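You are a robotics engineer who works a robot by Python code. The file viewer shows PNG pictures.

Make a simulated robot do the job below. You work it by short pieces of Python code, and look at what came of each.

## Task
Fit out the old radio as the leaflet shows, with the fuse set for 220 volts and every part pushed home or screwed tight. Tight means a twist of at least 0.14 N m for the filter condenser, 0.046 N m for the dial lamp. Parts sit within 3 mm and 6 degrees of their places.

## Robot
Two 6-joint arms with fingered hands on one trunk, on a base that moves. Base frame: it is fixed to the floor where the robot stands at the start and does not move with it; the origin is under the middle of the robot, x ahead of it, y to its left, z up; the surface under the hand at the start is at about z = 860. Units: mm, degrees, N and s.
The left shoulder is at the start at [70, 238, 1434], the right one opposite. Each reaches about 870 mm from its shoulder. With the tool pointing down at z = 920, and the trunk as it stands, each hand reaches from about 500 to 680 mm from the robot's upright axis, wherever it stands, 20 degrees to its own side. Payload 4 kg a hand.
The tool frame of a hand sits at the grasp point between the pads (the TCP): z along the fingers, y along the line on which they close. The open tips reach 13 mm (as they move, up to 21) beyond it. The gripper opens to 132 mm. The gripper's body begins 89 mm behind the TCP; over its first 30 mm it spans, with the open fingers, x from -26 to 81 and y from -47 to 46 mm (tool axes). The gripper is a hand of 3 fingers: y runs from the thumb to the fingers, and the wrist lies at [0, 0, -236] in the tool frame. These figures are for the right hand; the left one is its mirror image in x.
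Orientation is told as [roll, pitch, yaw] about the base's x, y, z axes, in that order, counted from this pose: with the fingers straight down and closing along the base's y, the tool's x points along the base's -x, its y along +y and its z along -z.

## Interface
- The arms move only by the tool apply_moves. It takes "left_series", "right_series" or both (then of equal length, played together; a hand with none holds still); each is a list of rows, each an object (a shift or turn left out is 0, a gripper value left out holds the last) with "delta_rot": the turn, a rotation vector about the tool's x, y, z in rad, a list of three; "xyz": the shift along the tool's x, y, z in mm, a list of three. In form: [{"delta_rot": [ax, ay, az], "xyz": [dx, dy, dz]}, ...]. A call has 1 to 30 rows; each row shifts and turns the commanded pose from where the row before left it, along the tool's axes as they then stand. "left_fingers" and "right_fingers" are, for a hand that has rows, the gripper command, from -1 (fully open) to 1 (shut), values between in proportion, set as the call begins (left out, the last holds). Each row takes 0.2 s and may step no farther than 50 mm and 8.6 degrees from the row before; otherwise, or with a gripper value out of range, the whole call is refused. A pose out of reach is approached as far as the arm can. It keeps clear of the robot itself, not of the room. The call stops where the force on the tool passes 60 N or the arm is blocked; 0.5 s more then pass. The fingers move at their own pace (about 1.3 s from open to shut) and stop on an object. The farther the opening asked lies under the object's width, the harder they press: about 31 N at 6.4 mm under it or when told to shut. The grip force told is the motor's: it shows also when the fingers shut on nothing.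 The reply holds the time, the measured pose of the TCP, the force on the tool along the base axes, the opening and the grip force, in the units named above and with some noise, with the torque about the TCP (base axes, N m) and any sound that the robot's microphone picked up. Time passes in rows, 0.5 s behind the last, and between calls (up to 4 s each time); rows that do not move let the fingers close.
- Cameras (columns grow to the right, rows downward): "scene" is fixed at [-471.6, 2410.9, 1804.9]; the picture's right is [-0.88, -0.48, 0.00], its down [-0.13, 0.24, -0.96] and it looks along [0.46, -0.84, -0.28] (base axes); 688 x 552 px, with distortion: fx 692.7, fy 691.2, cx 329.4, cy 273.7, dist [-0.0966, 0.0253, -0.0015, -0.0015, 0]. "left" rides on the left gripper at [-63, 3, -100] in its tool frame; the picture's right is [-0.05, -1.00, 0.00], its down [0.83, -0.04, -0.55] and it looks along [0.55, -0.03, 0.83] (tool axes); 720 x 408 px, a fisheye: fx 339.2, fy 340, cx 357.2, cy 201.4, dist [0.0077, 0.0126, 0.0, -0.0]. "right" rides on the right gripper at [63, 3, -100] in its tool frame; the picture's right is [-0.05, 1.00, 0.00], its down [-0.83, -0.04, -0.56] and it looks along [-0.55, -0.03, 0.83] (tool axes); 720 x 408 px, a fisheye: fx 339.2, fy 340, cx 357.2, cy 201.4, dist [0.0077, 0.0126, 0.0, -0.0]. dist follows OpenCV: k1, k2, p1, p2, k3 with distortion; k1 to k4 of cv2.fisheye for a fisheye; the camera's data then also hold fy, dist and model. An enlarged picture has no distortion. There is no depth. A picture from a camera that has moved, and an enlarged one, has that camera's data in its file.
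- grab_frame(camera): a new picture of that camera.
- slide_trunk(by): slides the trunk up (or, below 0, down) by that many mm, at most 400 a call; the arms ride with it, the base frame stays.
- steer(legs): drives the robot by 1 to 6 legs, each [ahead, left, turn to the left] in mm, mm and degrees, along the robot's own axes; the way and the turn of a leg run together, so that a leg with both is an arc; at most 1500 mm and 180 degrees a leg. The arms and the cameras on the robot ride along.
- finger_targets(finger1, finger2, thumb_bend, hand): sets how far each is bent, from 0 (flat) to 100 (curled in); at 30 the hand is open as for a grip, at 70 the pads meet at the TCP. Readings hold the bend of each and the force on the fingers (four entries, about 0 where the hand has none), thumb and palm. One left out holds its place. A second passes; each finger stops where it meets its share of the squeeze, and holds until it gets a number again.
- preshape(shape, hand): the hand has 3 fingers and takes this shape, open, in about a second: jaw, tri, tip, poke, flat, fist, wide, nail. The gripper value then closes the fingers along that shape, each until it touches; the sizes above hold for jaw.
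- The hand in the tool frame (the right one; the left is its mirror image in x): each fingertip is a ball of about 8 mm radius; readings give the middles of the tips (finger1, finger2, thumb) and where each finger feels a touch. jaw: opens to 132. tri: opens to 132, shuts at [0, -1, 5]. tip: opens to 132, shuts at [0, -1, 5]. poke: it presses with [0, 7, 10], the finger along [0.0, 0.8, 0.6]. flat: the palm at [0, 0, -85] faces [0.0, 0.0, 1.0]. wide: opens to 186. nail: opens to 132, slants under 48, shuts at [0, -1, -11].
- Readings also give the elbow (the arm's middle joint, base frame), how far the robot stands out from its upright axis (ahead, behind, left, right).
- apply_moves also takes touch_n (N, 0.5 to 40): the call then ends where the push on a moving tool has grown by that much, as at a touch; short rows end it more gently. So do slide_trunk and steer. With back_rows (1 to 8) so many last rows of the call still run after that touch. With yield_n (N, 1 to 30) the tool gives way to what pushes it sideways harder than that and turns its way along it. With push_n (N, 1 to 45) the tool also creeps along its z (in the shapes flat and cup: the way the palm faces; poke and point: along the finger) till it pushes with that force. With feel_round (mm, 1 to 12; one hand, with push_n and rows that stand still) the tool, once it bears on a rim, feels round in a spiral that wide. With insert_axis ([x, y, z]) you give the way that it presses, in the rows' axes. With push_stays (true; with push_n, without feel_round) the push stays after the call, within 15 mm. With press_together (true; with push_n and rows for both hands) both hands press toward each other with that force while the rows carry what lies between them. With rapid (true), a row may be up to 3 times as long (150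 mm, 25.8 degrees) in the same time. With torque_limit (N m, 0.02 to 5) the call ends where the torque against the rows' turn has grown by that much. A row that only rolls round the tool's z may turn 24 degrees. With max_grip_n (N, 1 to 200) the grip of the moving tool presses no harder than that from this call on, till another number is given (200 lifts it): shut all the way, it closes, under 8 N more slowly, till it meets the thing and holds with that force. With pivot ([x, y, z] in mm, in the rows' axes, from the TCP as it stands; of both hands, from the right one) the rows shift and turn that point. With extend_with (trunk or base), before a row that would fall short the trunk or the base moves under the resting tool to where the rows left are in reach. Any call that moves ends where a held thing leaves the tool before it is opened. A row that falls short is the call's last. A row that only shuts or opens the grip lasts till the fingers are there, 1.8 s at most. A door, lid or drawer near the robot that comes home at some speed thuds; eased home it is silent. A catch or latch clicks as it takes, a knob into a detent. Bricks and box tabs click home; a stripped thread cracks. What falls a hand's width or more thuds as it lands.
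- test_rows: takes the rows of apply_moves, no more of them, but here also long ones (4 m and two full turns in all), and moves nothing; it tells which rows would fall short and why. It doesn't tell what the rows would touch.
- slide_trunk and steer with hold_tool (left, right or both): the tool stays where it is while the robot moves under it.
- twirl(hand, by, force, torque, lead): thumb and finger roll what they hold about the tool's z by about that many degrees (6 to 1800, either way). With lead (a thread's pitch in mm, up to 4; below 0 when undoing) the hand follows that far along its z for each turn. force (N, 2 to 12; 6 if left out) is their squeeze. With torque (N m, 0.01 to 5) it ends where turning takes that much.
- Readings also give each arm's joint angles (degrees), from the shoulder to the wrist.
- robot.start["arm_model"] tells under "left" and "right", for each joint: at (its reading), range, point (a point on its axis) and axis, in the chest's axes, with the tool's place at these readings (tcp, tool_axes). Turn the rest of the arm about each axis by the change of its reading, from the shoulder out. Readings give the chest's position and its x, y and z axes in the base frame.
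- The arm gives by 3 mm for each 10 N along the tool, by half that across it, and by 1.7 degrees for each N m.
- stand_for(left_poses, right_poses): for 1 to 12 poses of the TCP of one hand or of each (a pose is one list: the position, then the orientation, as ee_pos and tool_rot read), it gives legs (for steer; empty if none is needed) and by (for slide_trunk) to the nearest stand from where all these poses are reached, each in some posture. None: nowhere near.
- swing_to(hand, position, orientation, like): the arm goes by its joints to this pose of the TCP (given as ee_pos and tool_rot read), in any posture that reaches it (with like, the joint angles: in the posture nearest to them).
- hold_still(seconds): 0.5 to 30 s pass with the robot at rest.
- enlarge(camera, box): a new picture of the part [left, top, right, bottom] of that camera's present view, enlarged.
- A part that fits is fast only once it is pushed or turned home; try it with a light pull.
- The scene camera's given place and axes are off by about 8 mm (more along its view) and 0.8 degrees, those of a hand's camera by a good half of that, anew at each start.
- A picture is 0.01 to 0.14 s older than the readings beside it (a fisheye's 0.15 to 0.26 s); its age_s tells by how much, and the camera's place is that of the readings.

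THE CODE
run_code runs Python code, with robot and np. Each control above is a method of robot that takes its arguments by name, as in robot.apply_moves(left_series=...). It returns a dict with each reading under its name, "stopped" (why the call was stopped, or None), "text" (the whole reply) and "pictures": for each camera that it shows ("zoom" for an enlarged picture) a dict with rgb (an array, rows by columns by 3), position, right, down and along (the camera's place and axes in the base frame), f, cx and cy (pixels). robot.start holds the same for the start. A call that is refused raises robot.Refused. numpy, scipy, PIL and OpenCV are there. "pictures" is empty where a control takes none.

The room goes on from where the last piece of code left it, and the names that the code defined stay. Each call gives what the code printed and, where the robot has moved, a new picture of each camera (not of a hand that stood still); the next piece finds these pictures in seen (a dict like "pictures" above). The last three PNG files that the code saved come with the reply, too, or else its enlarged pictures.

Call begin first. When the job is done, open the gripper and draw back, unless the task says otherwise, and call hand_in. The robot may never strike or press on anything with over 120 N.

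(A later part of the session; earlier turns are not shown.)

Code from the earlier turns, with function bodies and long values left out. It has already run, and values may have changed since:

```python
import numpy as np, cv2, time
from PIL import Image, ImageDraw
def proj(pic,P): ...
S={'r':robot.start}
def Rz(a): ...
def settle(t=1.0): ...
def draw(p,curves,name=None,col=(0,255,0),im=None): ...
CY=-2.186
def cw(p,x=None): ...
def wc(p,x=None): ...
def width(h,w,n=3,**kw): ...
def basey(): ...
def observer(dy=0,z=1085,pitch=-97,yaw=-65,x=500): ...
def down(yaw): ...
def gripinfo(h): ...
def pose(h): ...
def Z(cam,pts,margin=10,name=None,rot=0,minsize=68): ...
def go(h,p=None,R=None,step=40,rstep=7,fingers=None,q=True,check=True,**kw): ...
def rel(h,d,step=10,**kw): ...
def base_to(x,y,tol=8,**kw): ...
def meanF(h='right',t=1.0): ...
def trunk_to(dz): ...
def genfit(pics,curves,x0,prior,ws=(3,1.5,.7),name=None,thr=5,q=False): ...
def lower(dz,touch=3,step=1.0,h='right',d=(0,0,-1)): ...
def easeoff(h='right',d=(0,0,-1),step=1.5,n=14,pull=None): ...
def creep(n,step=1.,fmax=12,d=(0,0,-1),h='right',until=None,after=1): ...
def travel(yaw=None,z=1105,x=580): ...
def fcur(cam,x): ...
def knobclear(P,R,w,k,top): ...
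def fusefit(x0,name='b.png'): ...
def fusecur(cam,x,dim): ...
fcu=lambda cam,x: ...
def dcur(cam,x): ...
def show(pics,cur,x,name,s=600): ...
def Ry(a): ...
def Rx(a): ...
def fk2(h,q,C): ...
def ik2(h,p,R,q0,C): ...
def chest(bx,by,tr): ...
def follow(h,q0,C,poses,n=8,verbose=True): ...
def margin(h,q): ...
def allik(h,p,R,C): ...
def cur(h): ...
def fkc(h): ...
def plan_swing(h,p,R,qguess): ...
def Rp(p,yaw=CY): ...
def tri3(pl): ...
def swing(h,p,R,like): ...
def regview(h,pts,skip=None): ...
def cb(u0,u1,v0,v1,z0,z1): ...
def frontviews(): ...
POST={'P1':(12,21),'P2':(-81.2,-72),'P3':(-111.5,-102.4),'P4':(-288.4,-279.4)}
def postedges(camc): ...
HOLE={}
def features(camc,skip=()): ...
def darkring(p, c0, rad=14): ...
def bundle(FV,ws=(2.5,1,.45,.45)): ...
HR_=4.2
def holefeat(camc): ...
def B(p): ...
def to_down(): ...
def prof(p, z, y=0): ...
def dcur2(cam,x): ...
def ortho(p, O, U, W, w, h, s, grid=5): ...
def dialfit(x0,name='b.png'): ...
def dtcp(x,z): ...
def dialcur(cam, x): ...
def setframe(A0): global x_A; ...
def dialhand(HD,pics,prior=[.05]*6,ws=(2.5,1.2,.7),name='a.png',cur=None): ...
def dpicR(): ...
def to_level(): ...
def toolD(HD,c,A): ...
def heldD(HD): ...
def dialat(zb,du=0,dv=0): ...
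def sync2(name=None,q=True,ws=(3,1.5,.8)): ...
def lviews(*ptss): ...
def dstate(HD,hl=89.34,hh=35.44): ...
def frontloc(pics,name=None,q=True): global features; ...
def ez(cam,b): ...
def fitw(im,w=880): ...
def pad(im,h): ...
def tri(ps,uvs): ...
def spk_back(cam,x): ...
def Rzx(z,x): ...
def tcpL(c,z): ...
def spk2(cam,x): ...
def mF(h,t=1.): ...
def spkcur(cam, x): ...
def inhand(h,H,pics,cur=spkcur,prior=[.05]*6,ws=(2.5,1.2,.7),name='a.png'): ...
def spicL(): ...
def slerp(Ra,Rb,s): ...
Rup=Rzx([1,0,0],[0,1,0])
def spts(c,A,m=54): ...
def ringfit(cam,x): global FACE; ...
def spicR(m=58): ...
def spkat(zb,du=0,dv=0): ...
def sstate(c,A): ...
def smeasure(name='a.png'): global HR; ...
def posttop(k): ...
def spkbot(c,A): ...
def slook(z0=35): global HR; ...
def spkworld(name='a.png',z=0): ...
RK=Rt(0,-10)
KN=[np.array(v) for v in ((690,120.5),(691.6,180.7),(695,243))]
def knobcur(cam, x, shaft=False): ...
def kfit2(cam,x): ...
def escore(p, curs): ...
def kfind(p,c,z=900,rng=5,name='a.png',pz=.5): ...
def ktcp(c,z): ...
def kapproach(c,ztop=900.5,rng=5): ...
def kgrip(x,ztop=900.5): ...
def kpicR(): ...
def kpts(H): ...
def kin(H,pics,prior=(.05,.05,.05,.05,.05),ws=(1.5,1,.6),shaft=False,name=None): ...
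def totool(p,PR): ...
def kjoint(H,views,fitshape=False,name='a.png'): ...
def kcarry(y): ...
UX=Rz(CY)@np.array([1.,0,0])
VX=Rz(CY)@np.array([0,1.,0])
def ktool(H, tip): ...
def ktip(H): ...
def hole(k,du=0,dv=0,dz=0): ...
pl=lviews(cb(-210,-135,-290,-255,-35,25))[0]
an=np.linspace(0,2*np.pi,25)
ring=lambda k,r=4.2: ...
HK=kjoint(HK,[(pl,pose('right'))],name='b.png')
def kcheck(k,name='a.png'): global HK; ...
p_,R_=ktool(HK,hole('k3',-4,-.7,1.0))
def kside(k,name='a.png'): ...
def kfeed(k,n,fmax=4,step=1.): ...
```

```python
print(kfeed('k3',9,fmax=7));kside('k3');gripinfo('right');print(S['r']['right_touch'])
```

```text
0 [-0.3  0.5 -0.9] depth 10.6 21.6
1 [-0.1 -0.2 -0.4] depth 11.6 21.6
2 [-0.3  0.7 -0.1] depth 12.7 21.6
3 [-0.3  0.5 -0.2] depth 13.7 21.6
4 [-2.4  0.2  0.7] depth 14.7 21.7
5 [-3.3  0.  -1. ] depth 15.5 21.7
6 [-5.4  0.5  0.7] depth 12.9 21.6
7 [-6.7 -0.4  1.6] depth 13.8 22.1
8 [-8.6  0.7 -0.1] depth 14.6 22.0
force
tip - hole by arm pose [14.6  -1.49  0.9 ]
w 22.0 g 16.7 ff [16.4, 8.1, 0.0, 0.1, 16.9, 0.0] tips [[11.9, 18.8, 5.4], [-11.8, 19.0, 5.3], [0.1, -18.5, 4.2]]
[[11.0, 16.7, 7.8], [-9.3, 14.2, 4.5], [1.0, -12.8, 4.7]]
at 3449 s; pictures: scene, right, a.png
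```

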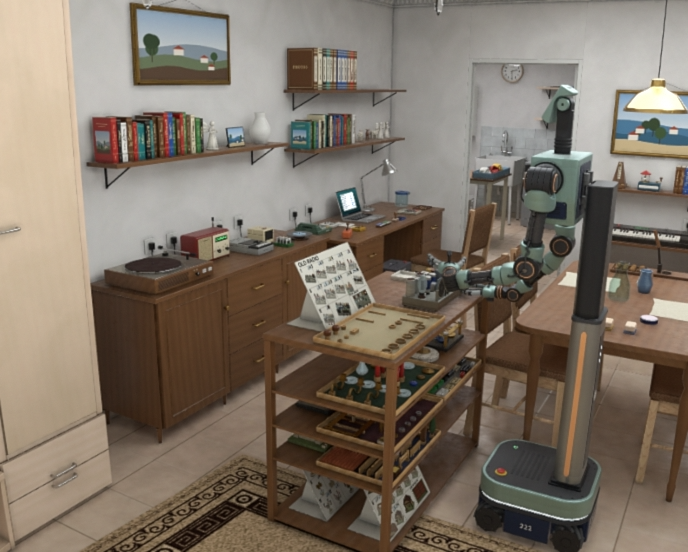

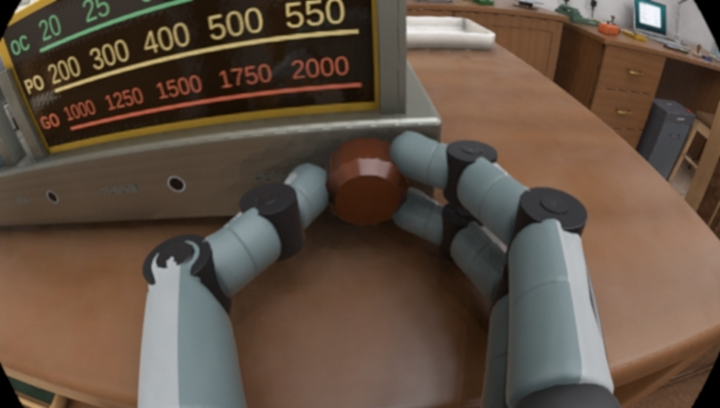

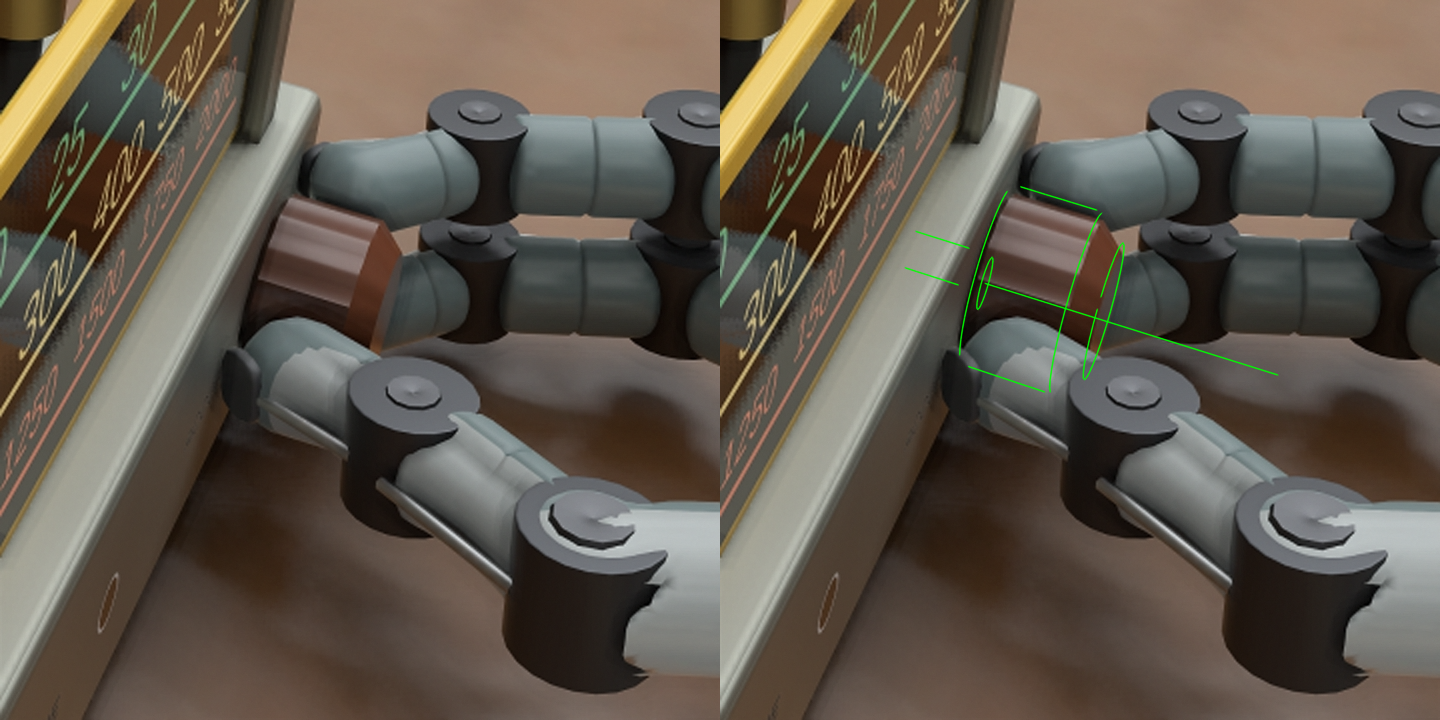

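```python
def krelease():
    easeoff(d=UX,step=1.)
    rel('right',-UX*.5,check=False)
    width('right',38,4);settle(.5);print(meanF())
    r=lower(26,touch=2.5,step=2,d=-UX);settle(.5)
krelease()
def kworld(k,name='b.png'):
    # pose of a fitted knob from both cameras
    v=HOLE[k][1];A=np.c_[[0,0,1.],VX,-UX];setframe(A)
    pl=lviews(cb(-170,-138,v-16,v+16,-36,-4))[0];pr=Z('right',cb(-165,-143,v-22,v+22,-42,2),2)
    c0=hole(k,-18.7);out=[];res=[]
    for p in (pl,pr):
        best=max((escore(p,knobcur(p['position'],np.r_[c0+a*p['right']+b*p['down'],0,0])),a,b) for a in np.arange(-4,4.1,.5) for b in np.arange(-4,4.1,.5))
        c1=c0+best[1]*p['right']+best[2]*p['down']
        cur_=lambda cam,x:knobcur(cam,np.r_[c1+x[0]*p['right']+x[1]*p['down'],x[2],x[3]])
        x=genfit([p],cur_,[0,0,0,0],[.02,.02,.1,.1],ws=(1.2,.8,.5),thr=2,q=True);c2=c1+x[0]*p['right']+x[1]*p['down'];res.append(c2)
        print('  top - hole',(wc(c2)-HOLE[k]).round(2),'tilt',x[2:].round(1))
        out.append(draw(p,[P for P,Po in cur_(p['position'],x)]))
    Image.fromarray(np.hstack(out+[pl['rgb']])[:, :]).resize((1800,600)).save(name);return res
res=kworld('k3')
```

```text
eased 7 [ 0.1  0.9 -0.2]
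[0.08 0.27 0.29]
moved [-26.1   1.1  -0.1] F [0.1, 0.4, 0.5] stop 
  top - hole [-20.1   0.3  -1.7] tilt [ 1.4 -3. ]
  top - hole [-19.51  -0.62  -1.  ] tilt [ 0.1 -2.8]
at 3465 s; pictures: scene, right, b.png
```

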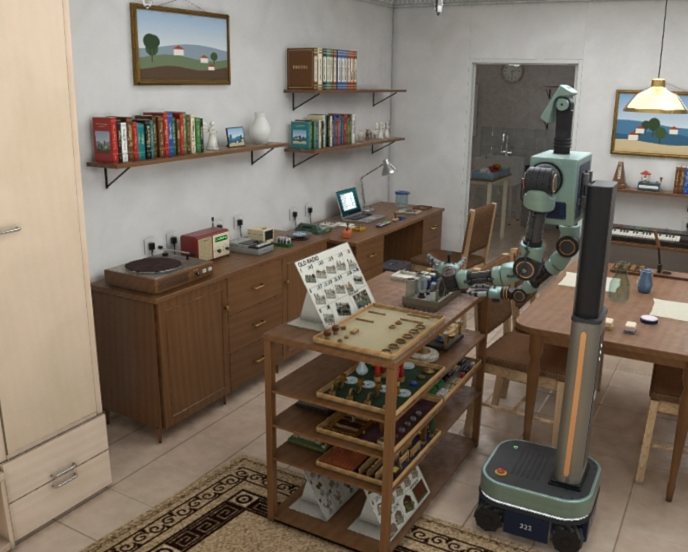

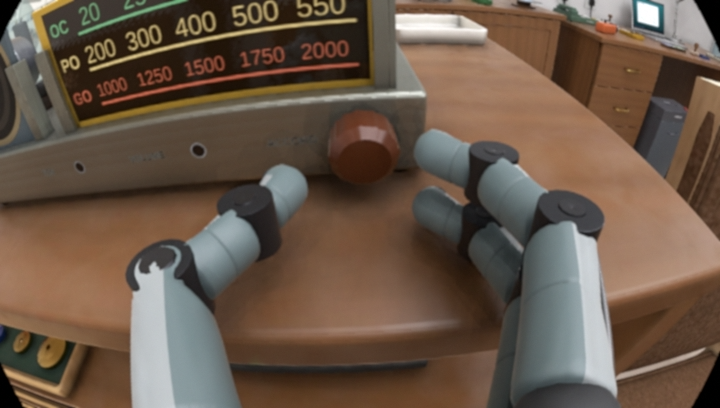

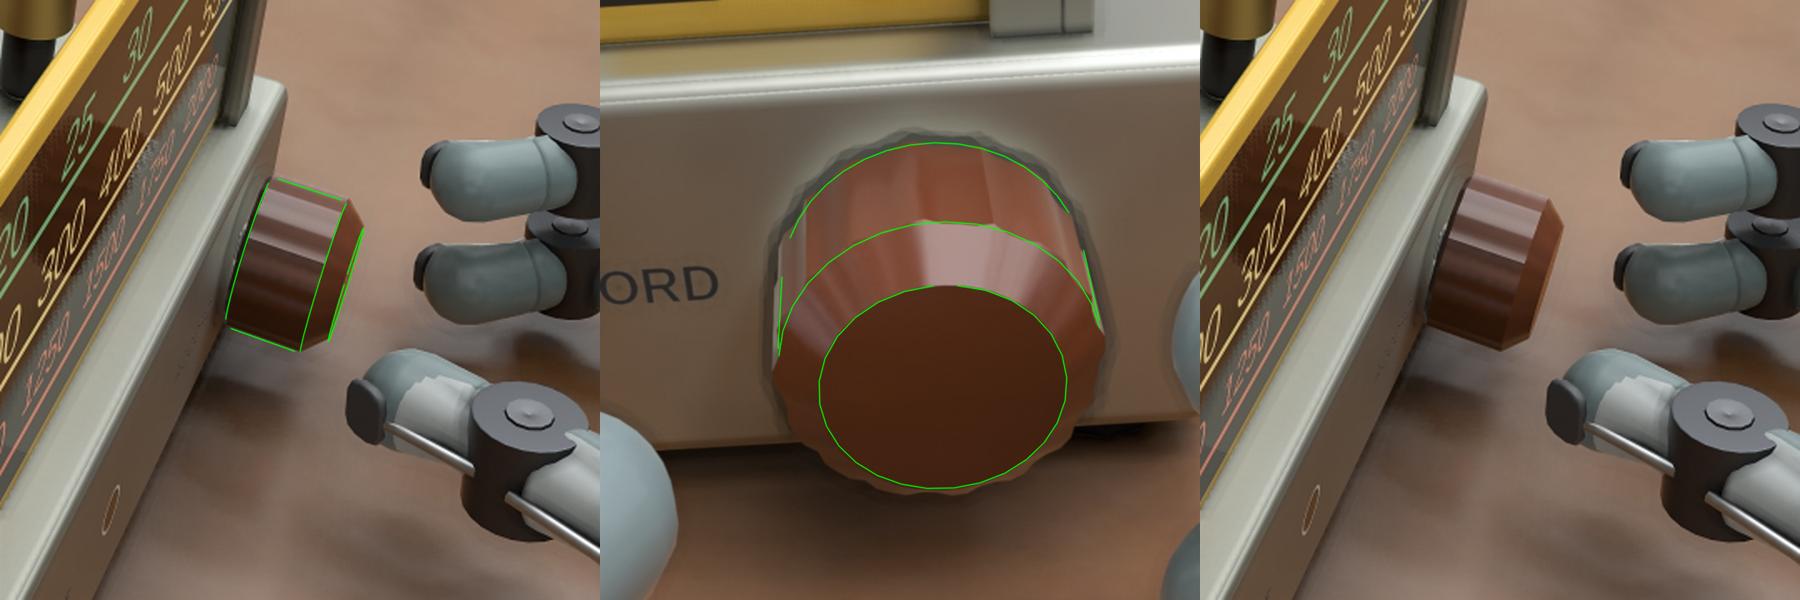

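```python
RP=Rz(CY)@Ry(6)@Rzx([1,0,0],[0,0,1])
def kpress(k,dv=-.7,dz=.3,fmax=18):
    P,R=pose('right');go('right',P-UX*4,RP,step=3,rstep=1)
    width('right',2,6)
    tp=np.array([0,-11.,13.5])
    go('right',hole(k,-26,dv,dz)-RP@tp,RP,step=3,touch_n=2);settle(.5)
    r=lower(8,touch=1.5,step=.7,d=UX)
    ok=creep(16,.8,fmax=fmax,d=UX,until='snap',after=1)
    print(S['r']['right_finger forces'],S['r']['right_touch'])
    v=HOLE[k][1];pl=lviews(cb(-175,-138,v-16,v+16,-36,-4))[0];Image.fromarray(pl['rgb']).save('a.png')
    return ok
print(kpress('k3'))
```

```text
moved [ 5.5 -1.8  1.5] F [-1.8, 0.1, 0.0] stop stopped in row 11 (right hand): the force on the tool change
0 [-0.9  0.4  0.1] z -418.8 w 0.0
   ** t=3476.5 heard: snap
1 [-3.3  0.4  0.7] z -418.6 w 0.0
2 [-5.3  1.   1.2] z -418.6 w 0.0
Traceback (most recent call last):
  File "code284", line 12, in <module>
    print(kpress('k3'))
          ~~~~~~^^^^^^
  File "code284", line 9, in kpress
    print(S['r']['right_finger forces'],S['r']['right_touch'])
                                        ~~~~~~^^^^^^^^^^^^^^^
KeyError: 'right_touch'
at 3479 s; pictures: scene, right
```

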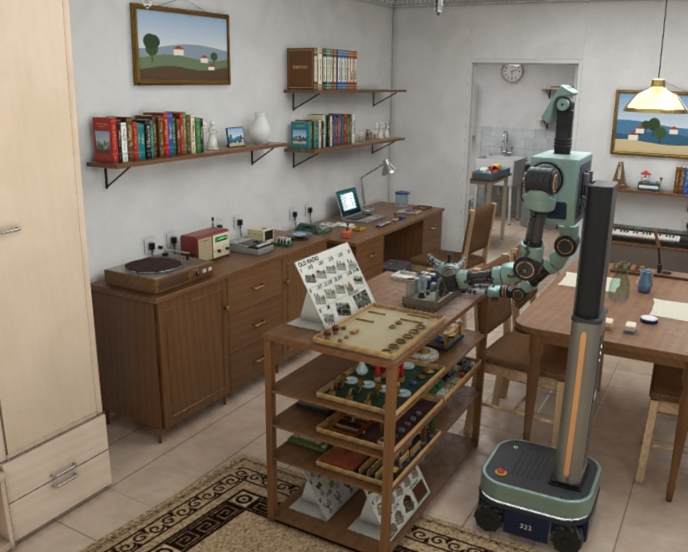

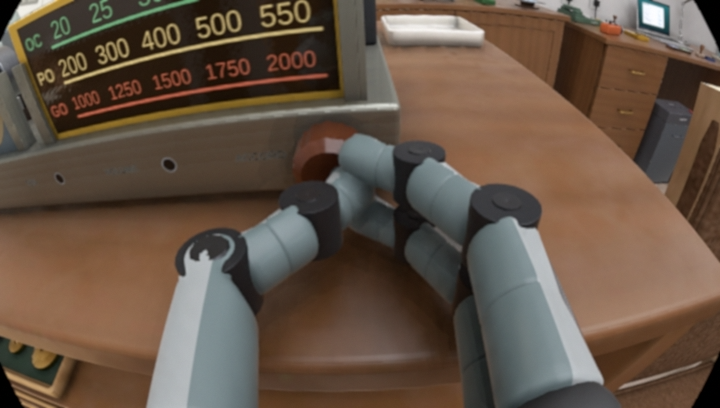

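```python
creep(4,.8,fmax=8,d=UX)
easeoff(d=UX,step=1.2);rel('right',-UX*14,step=3,check=False)
width('right',40,5);go('right',ktool(HK,hole('k3',-13,-.7,.8))[0],RP,step=3);settle(.7)
res=kworld('k3')
```

```text
0 [-5.3  1.   1.4] z -418.6 w 0.0
1 [-6.6  0.3  2. ] z -420.0 w 0.0
2 [-7.6  1.7  2.1] z -420.1 w 0.0
3 [-8.9  1.4  2.5] z -420.2 w 0.0
eased 5 [ 0.2 -0.1  0.3]
  top - hole [-18.89   0.04  -0.23] tilt [ 0.1 -0.2]
  top - hole [-18.4   -0.52   0.34] tilt [-0.8 -1.1]
at 3496 s; pictures: scene, right, b.png
```

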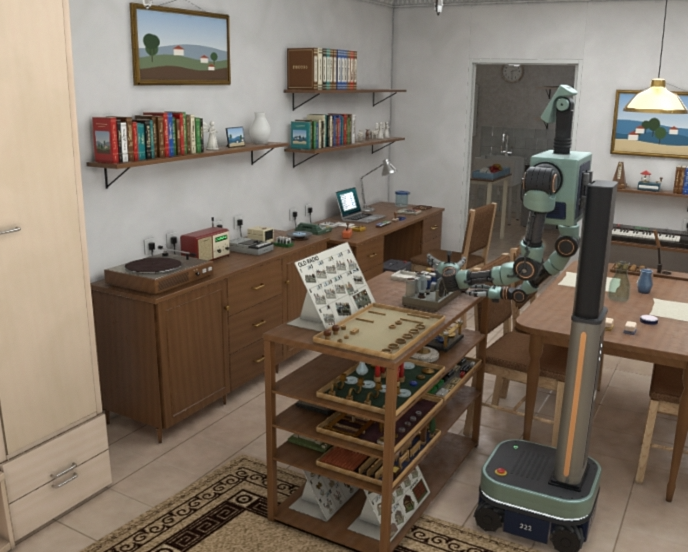

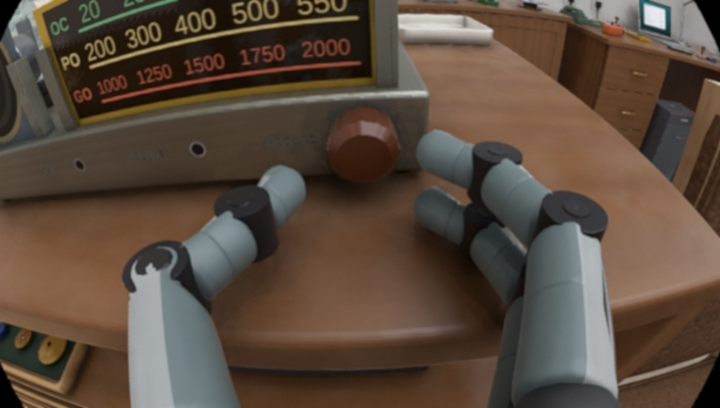

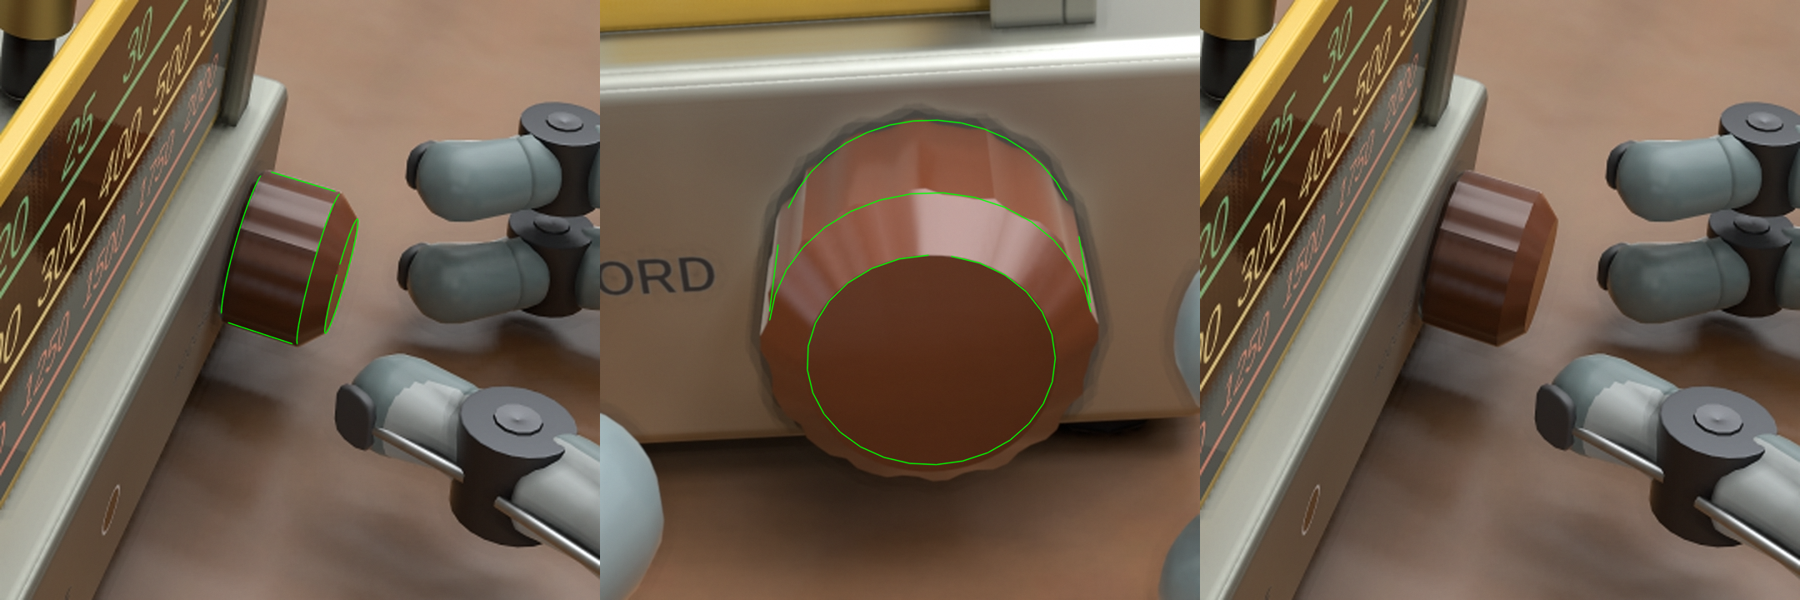

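```python
def kleave():
    rel('right',-UX*25+[0,0,12],step=5,touch_n=3)
    P=pose('right')[0];go('right',[P[0],P[1],960],Rz(CY)@Rzx([1,0,0],[0,0,1]),step=15)
    go('right',B([380,-510,1045]),Rzx([1,0,0],[0,0,1]),step=20)
    go('right',B([385,-510,1050]),slerp(Rup,Rzx([1,0,0],[0,0,1]),.5));go('right',B([390,-510,1055]),Rp(90,0))
    observer()
def kgoto(c):
    base_to(-58,330);to_down();travel(0,z=1080)
    base_to(-40,c[1]+298);base_to(22,c[1]+298);trunk_to(-10)
    go('right',[660,c[1]+3,990],RK)
kleave();kgoto(KN[1])
xk=kapproach(KN[1]+[.5,-2])
```

```text
base [-54.5, 325.8, -1.0]
swung [434.6, 26.1, 1049.9] [57.9, 0.0, -90.1] [-22.9, 16.7, 0.0, 115.8, 5.7, -34.6, 11.3]
base [-45.1, 486.0, 0.3]
base [26.4, 483.6, 0.2]
fit [691.131 178.874 900.733  -0.007   0.011] inl 45/61
fit [692.051 178.885 900.569  -0.017   0.006] inl 49/67
top in hand [-2.113  0.976 -3.992]  wanted [-1.476  1.4   -3.771]
at 3539 s; pictures: scene, right, left, a.png
```

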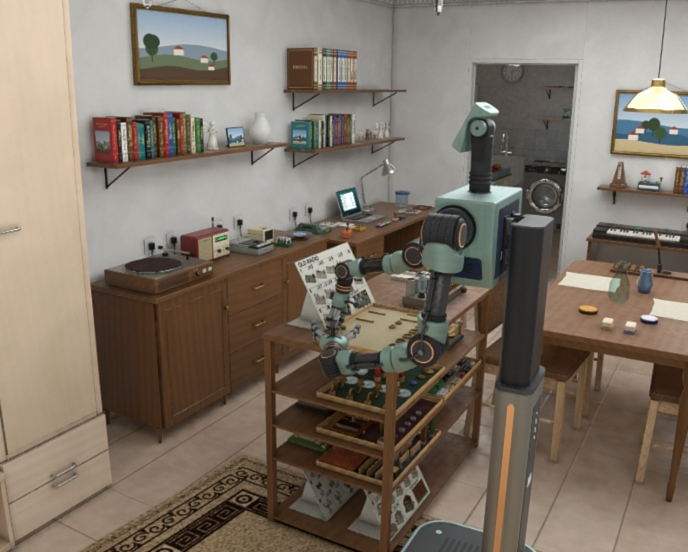

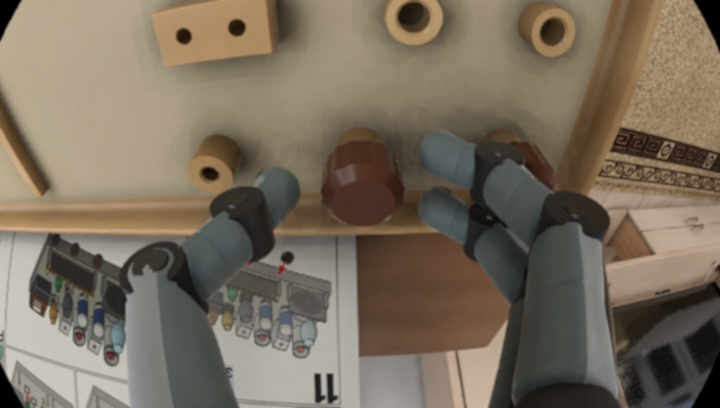

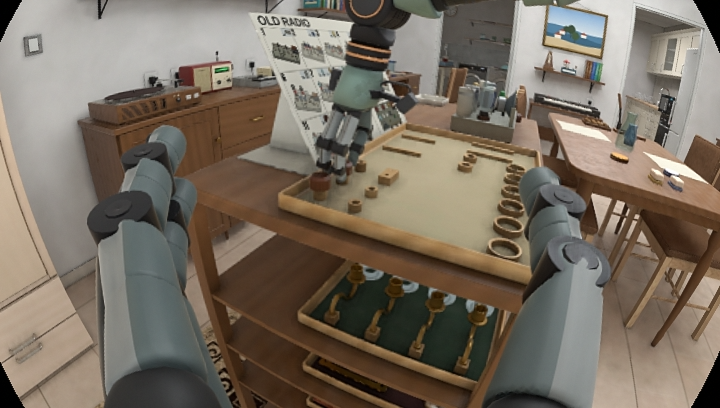

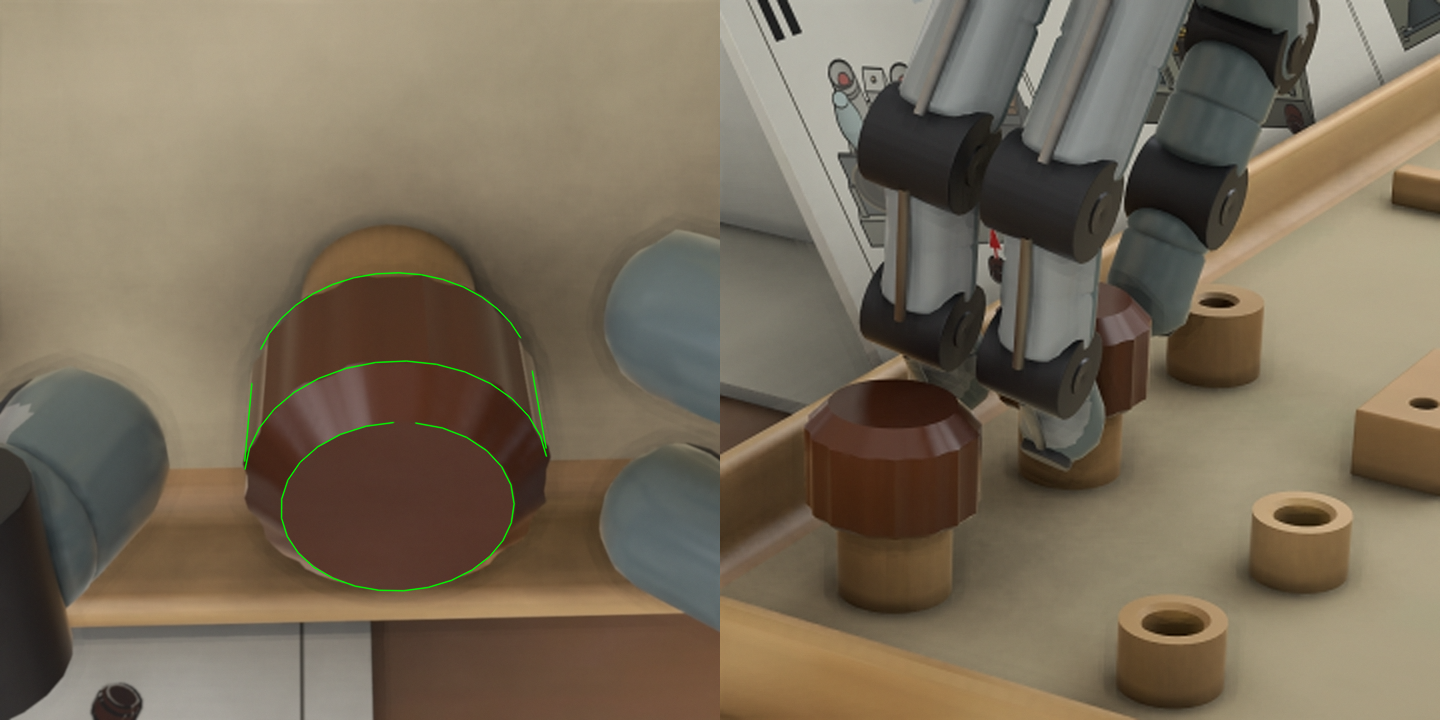

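```python
HK=kgrip(xk)
HK=kin(HK,[kpicR()])
go('right',[630,xk[1],1000],RK)
go('right',[600,basey()-260,1020],down(-60),rstep=8)
kcarry(-205)
HK=kin(HK,[kpicR()],name='b.png');print(S['r']['right_joint angles'])
```

```text
w 22.8 g 15.8 ff [7.5, 6.6, 0.0, 0.0, 13.3, 0.0] tips [[11.9, 16.5, 5.2], [-12.2, 19.6, 5.2], [-1.0, -20.1, 4.0]]
[-0.41  0.49 -0.35]
moved [ 0.4 -0.1 21.9] F [-0.1, 0.1, -0.5] stop 
[ 0.2  -0.16 -0.09]
w 22.8 g 15.8 ff [7.0, 8.3, 0.0, 0.1, 14.3, 0.0] tips [[11.9, 16.5, 5.2], [-12.2, 19.6, 5.2], [-1.0, -20.1, 4.0]]
fit [693.642 178.307 947.724   0.113  -0.999] inl 49/60
top in hand [-2.41  1.24 -3.72] shaft dir deg (x,y) [9.   0.11] tip [ 2.74  1.31 28.78]
base [-59.6, 480.9, -0.5]
swung [424.7, 181.3, 1056.3] [89.8, 0.1, -89.9] [-25.7, 10.3, 0.0, 95.8, 11.8, 19.9, -1.9]
w 22.2 g 16.1 ff [7.3, 8.6, 0.0, 0.0, 13.8, 0.1] tips [[11.8, 16.5, 6.0], [-11.4, 19.0, 5.8], [-1.0, -20.1, 4.0]]
base [-47.7, -201.7, 0.6]
fit [ 387.369 -490.838 1040.845    1.009   -3.15 ] inl 49/65
top in hand [-2.55  1.28 -3.26] shaft dir deg (x,y) [5.85 1.13] tip [ 0.8   1.92 29.46]
[-32.5, 8.2, 0.0, 98.7, 10.2, 24.2, 86.6]
at 3583 s; pictures: scene, right, left, b.png
```

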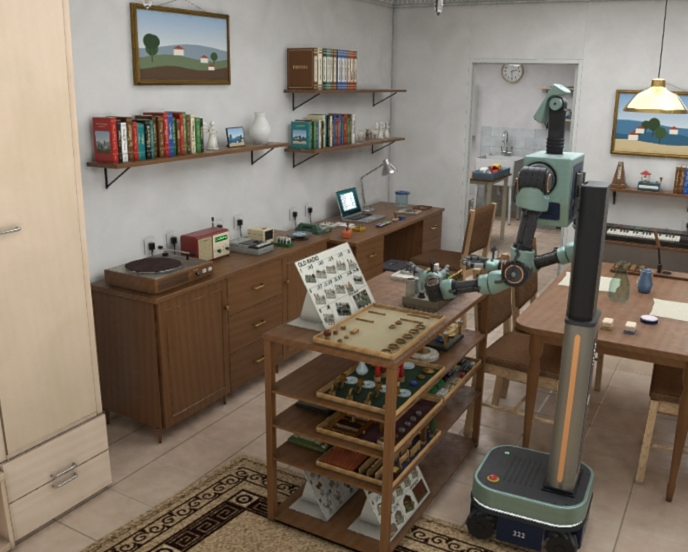

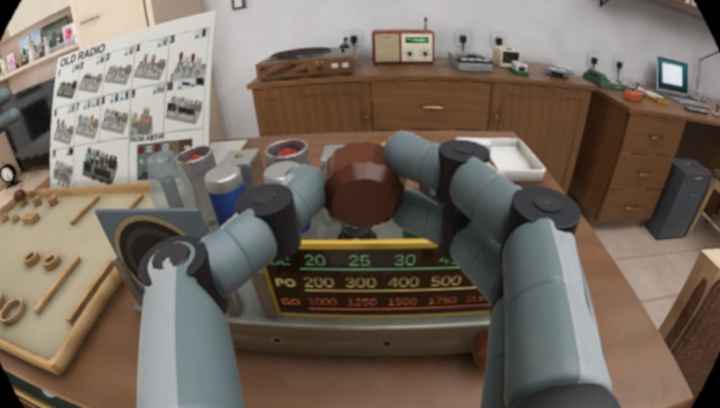

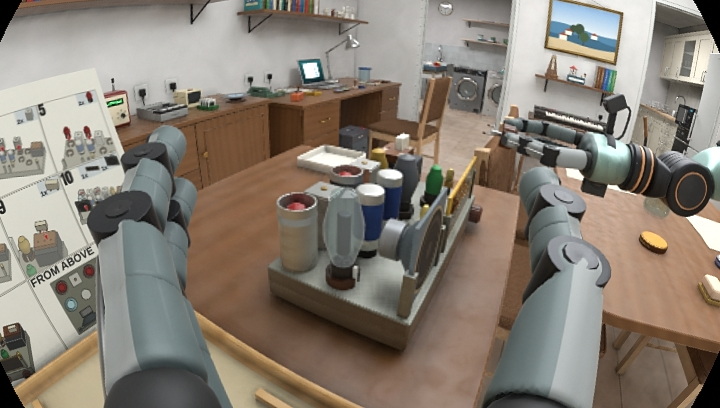

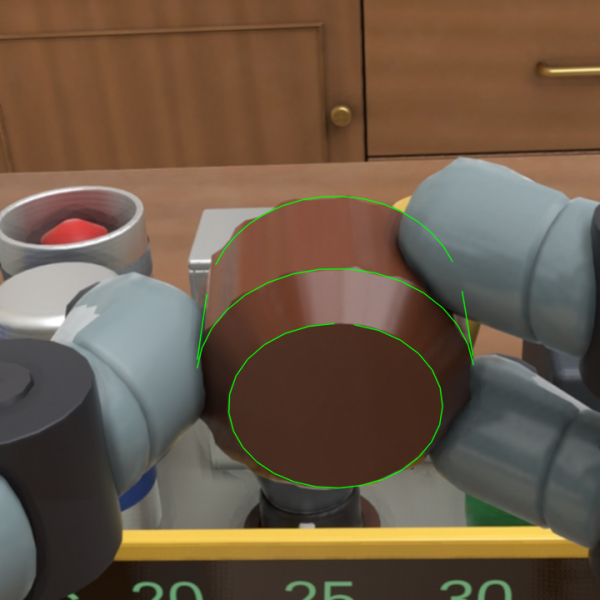

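```python
def kfront(k):
    global HK
    observer(dy=-80,x=500)
    p_,R_=ktool(HK,hole(k,-30,0,25))
    go('right',p_+[0,0,60],R_,step=15);go('right',p_,R_,step=8,touch_n=3);settle(.8)
    HK=kin(HK,[kpicR()]);v=HOLE[k][1]
    pl=lviews(cb(-210,-135,v-18,v+18,-35,25))[0]
    HK=kjoint(HK,[(pl,pose('right'))],name='b.png')
    p_,R_=ktool(HK,hole(k,-20,0,10));go('right',p_,R_,step=4,rstep=1,touch_n=3)
    p_,R_=ktool(HK,hole(k,-21,0,.8));r=go('right',p_,R_,step=1,rstep=1,touch_n=2);settle(.8);print(meanF())
    kcheck(k)
kfront('k2')
```

```text
fit [ 371.657 -499.728  908.966   -2.407   -0.427] inl 43/63
top in hand [-2.79  1.24 -2.92] shaft dir deg (x,y) [ 5.43 -1.29] tip [ 0.32  0.51 29.83]
fit [-2.582  1.233 -3.187  1.838  0.973  3.319  2.243] inl 73/94
top in hand [-2.58  1.23 -3.19] shaft dir deg (x,y) [6.4  0.56] tip [ 1.08  1.55 29.51]
[ 0.02 -0.06 -0.24]
fit [-2.666  1.18  -3.299  0.506  1.399  2.587  2.671] inl 66/81
top in hand [-2.67  1.18 -3.3 ] shaft dir deg (x,y) [7.8  1.07] tip [ 1.8   1.79 29.29]
tip - hole by arm pose [-21.03  -0.32   1.36]
left camera shift (u,v,z) [-7.14 -1.54 -3.26] view dir [ 0.38 -0.81 -0.45]
   right camera: ring k1 dv,dz [-0.17 -0.2 ]
   right camera: ring k2 dv,dz [-0.57 -0.09]
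   right camera: ring k3 dv,dz [-1.09  0.26]
at 3596 s; pictures: scene, right, left, b.png, a.png
```

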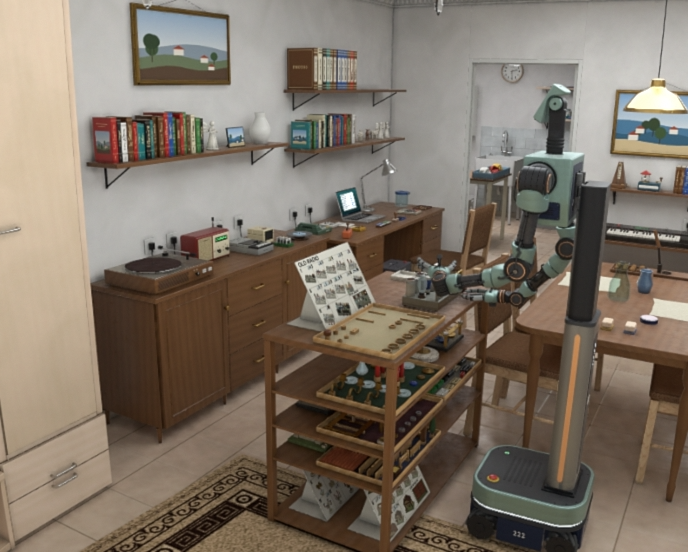

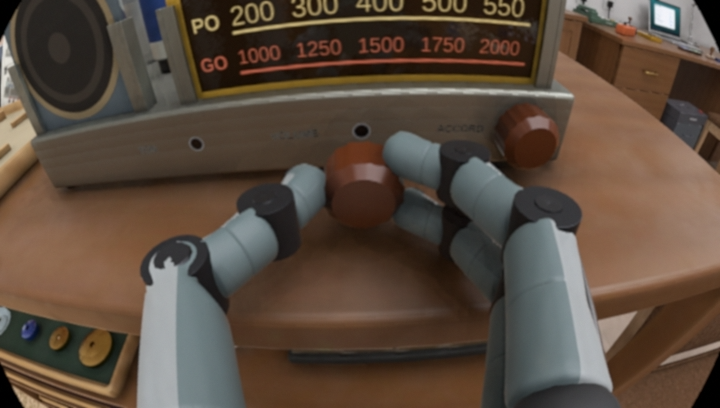

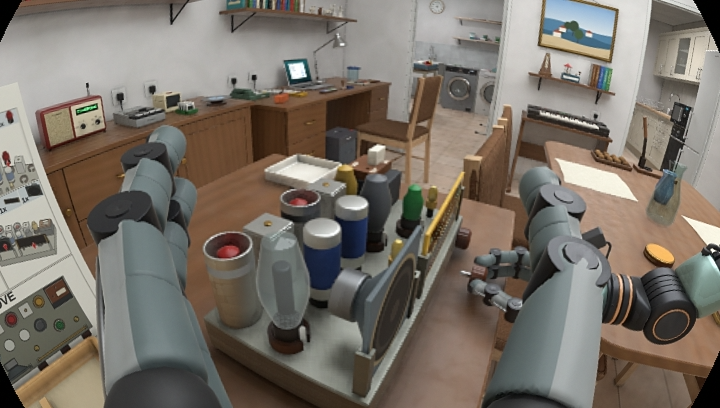

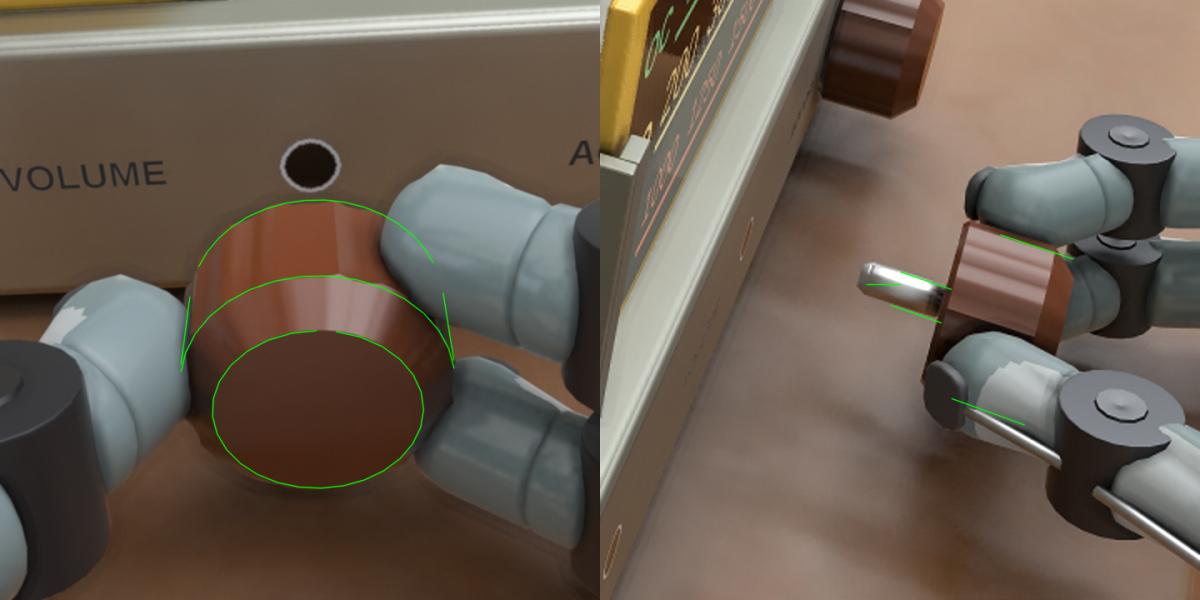

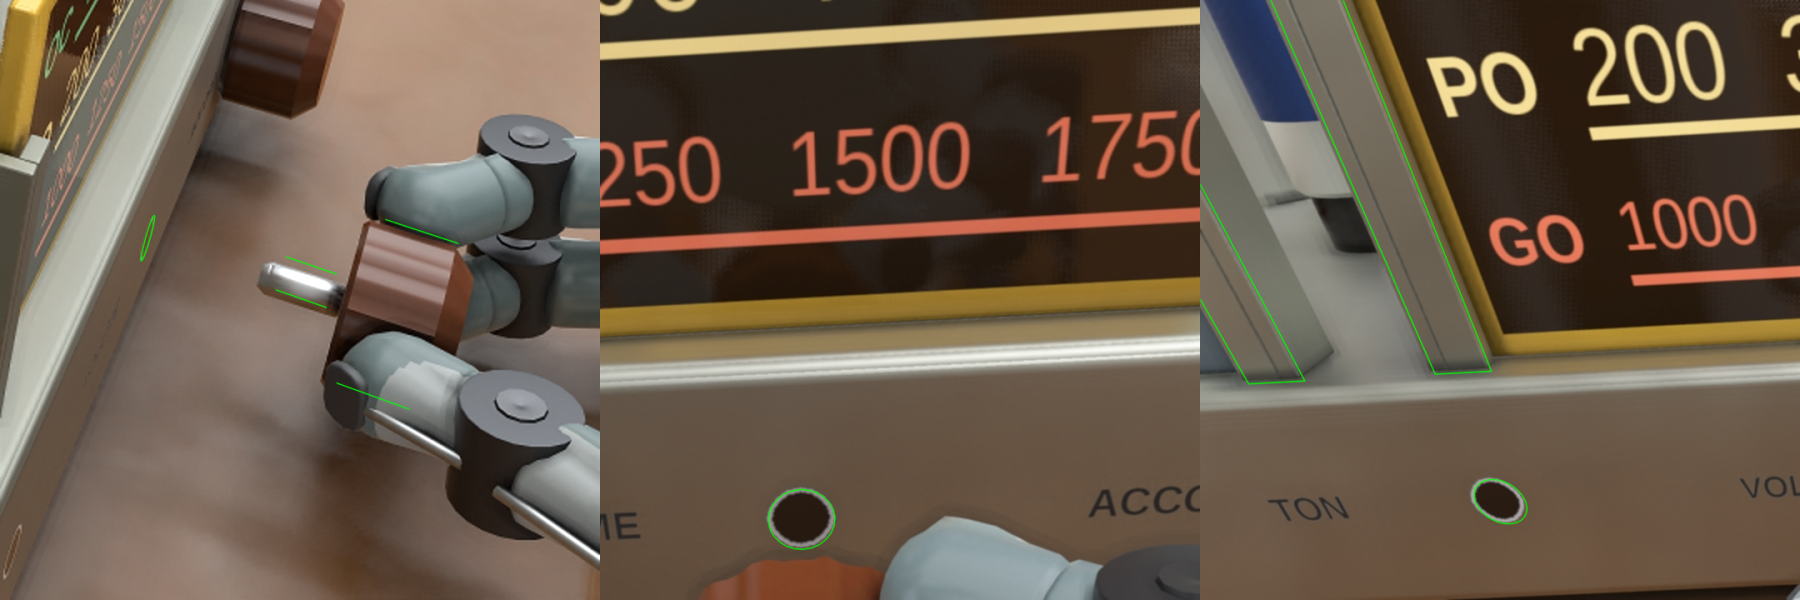

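```python
def kto(k,du,dv,dz):
    P,R=pose('right');r=go('right',P+hole(k,du,dv,dz)-ktip(HK),R,step=1.5,touch_n=2);settle(.8);print(meanF());kside(k)
kto('k2',-4.5,-.3,1.4)
```

```text
[-0.24  0.26 -0.25]
tip - hole by arm pose [-4.41 -0.12  1.69]
at 3601 s; pictures: scene, right, a.png
```

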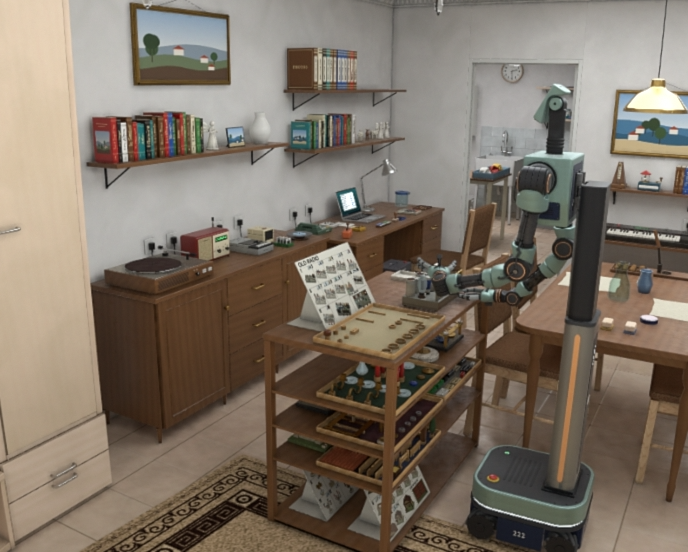

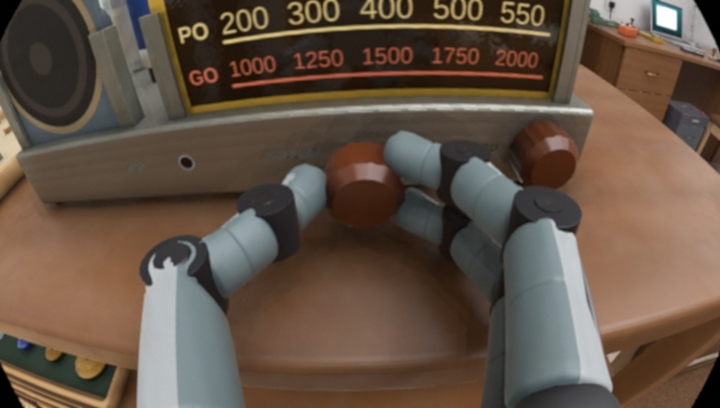

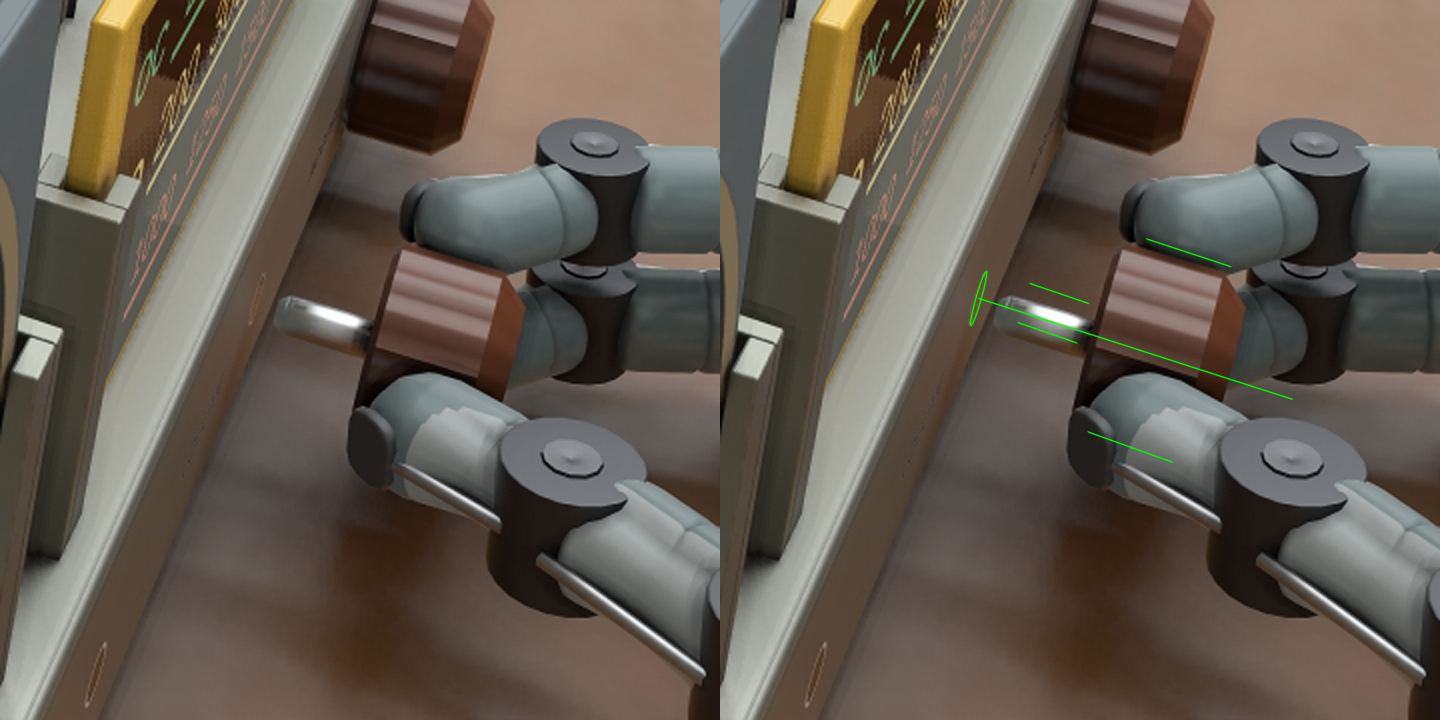

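```python
rel('right',[0,-.2,.9],check=False);settle(.5);kside('k2','b.png')
print(kfeed('k2',20,fmax=3.5));kside('k2');gripinfo('right')
```

```text
tip - hole by arm pose [-4.3  -0.26  2.53]
0 [ 0.2 -0.4 -0.1] depth -3.2 22.5
1 [ 0.4 -0.2 -0.3] depth -2.0 22.2
2 [-1.2  0.2 -0.6] depth -1.0 22.3
3 [-3.  -0.1 -0.2] depth -0.0 22.3
4 [-3.5  0.4  0.1] depth 0.8 22.3
force
tip - hole by arm pose [ 0.84 -0.12  2.52]
w 22.3 g 16.1 ff [8.1, 9.3, 0.0, 0.1, 14.8, 0.0] tips [[11.7, 17.4, 5.0], [-11.8, 18.7, 4.6], [0.9, -20.1, 2.8]]
at 3609 s; pictures: scene, right, b.png, a.png
```

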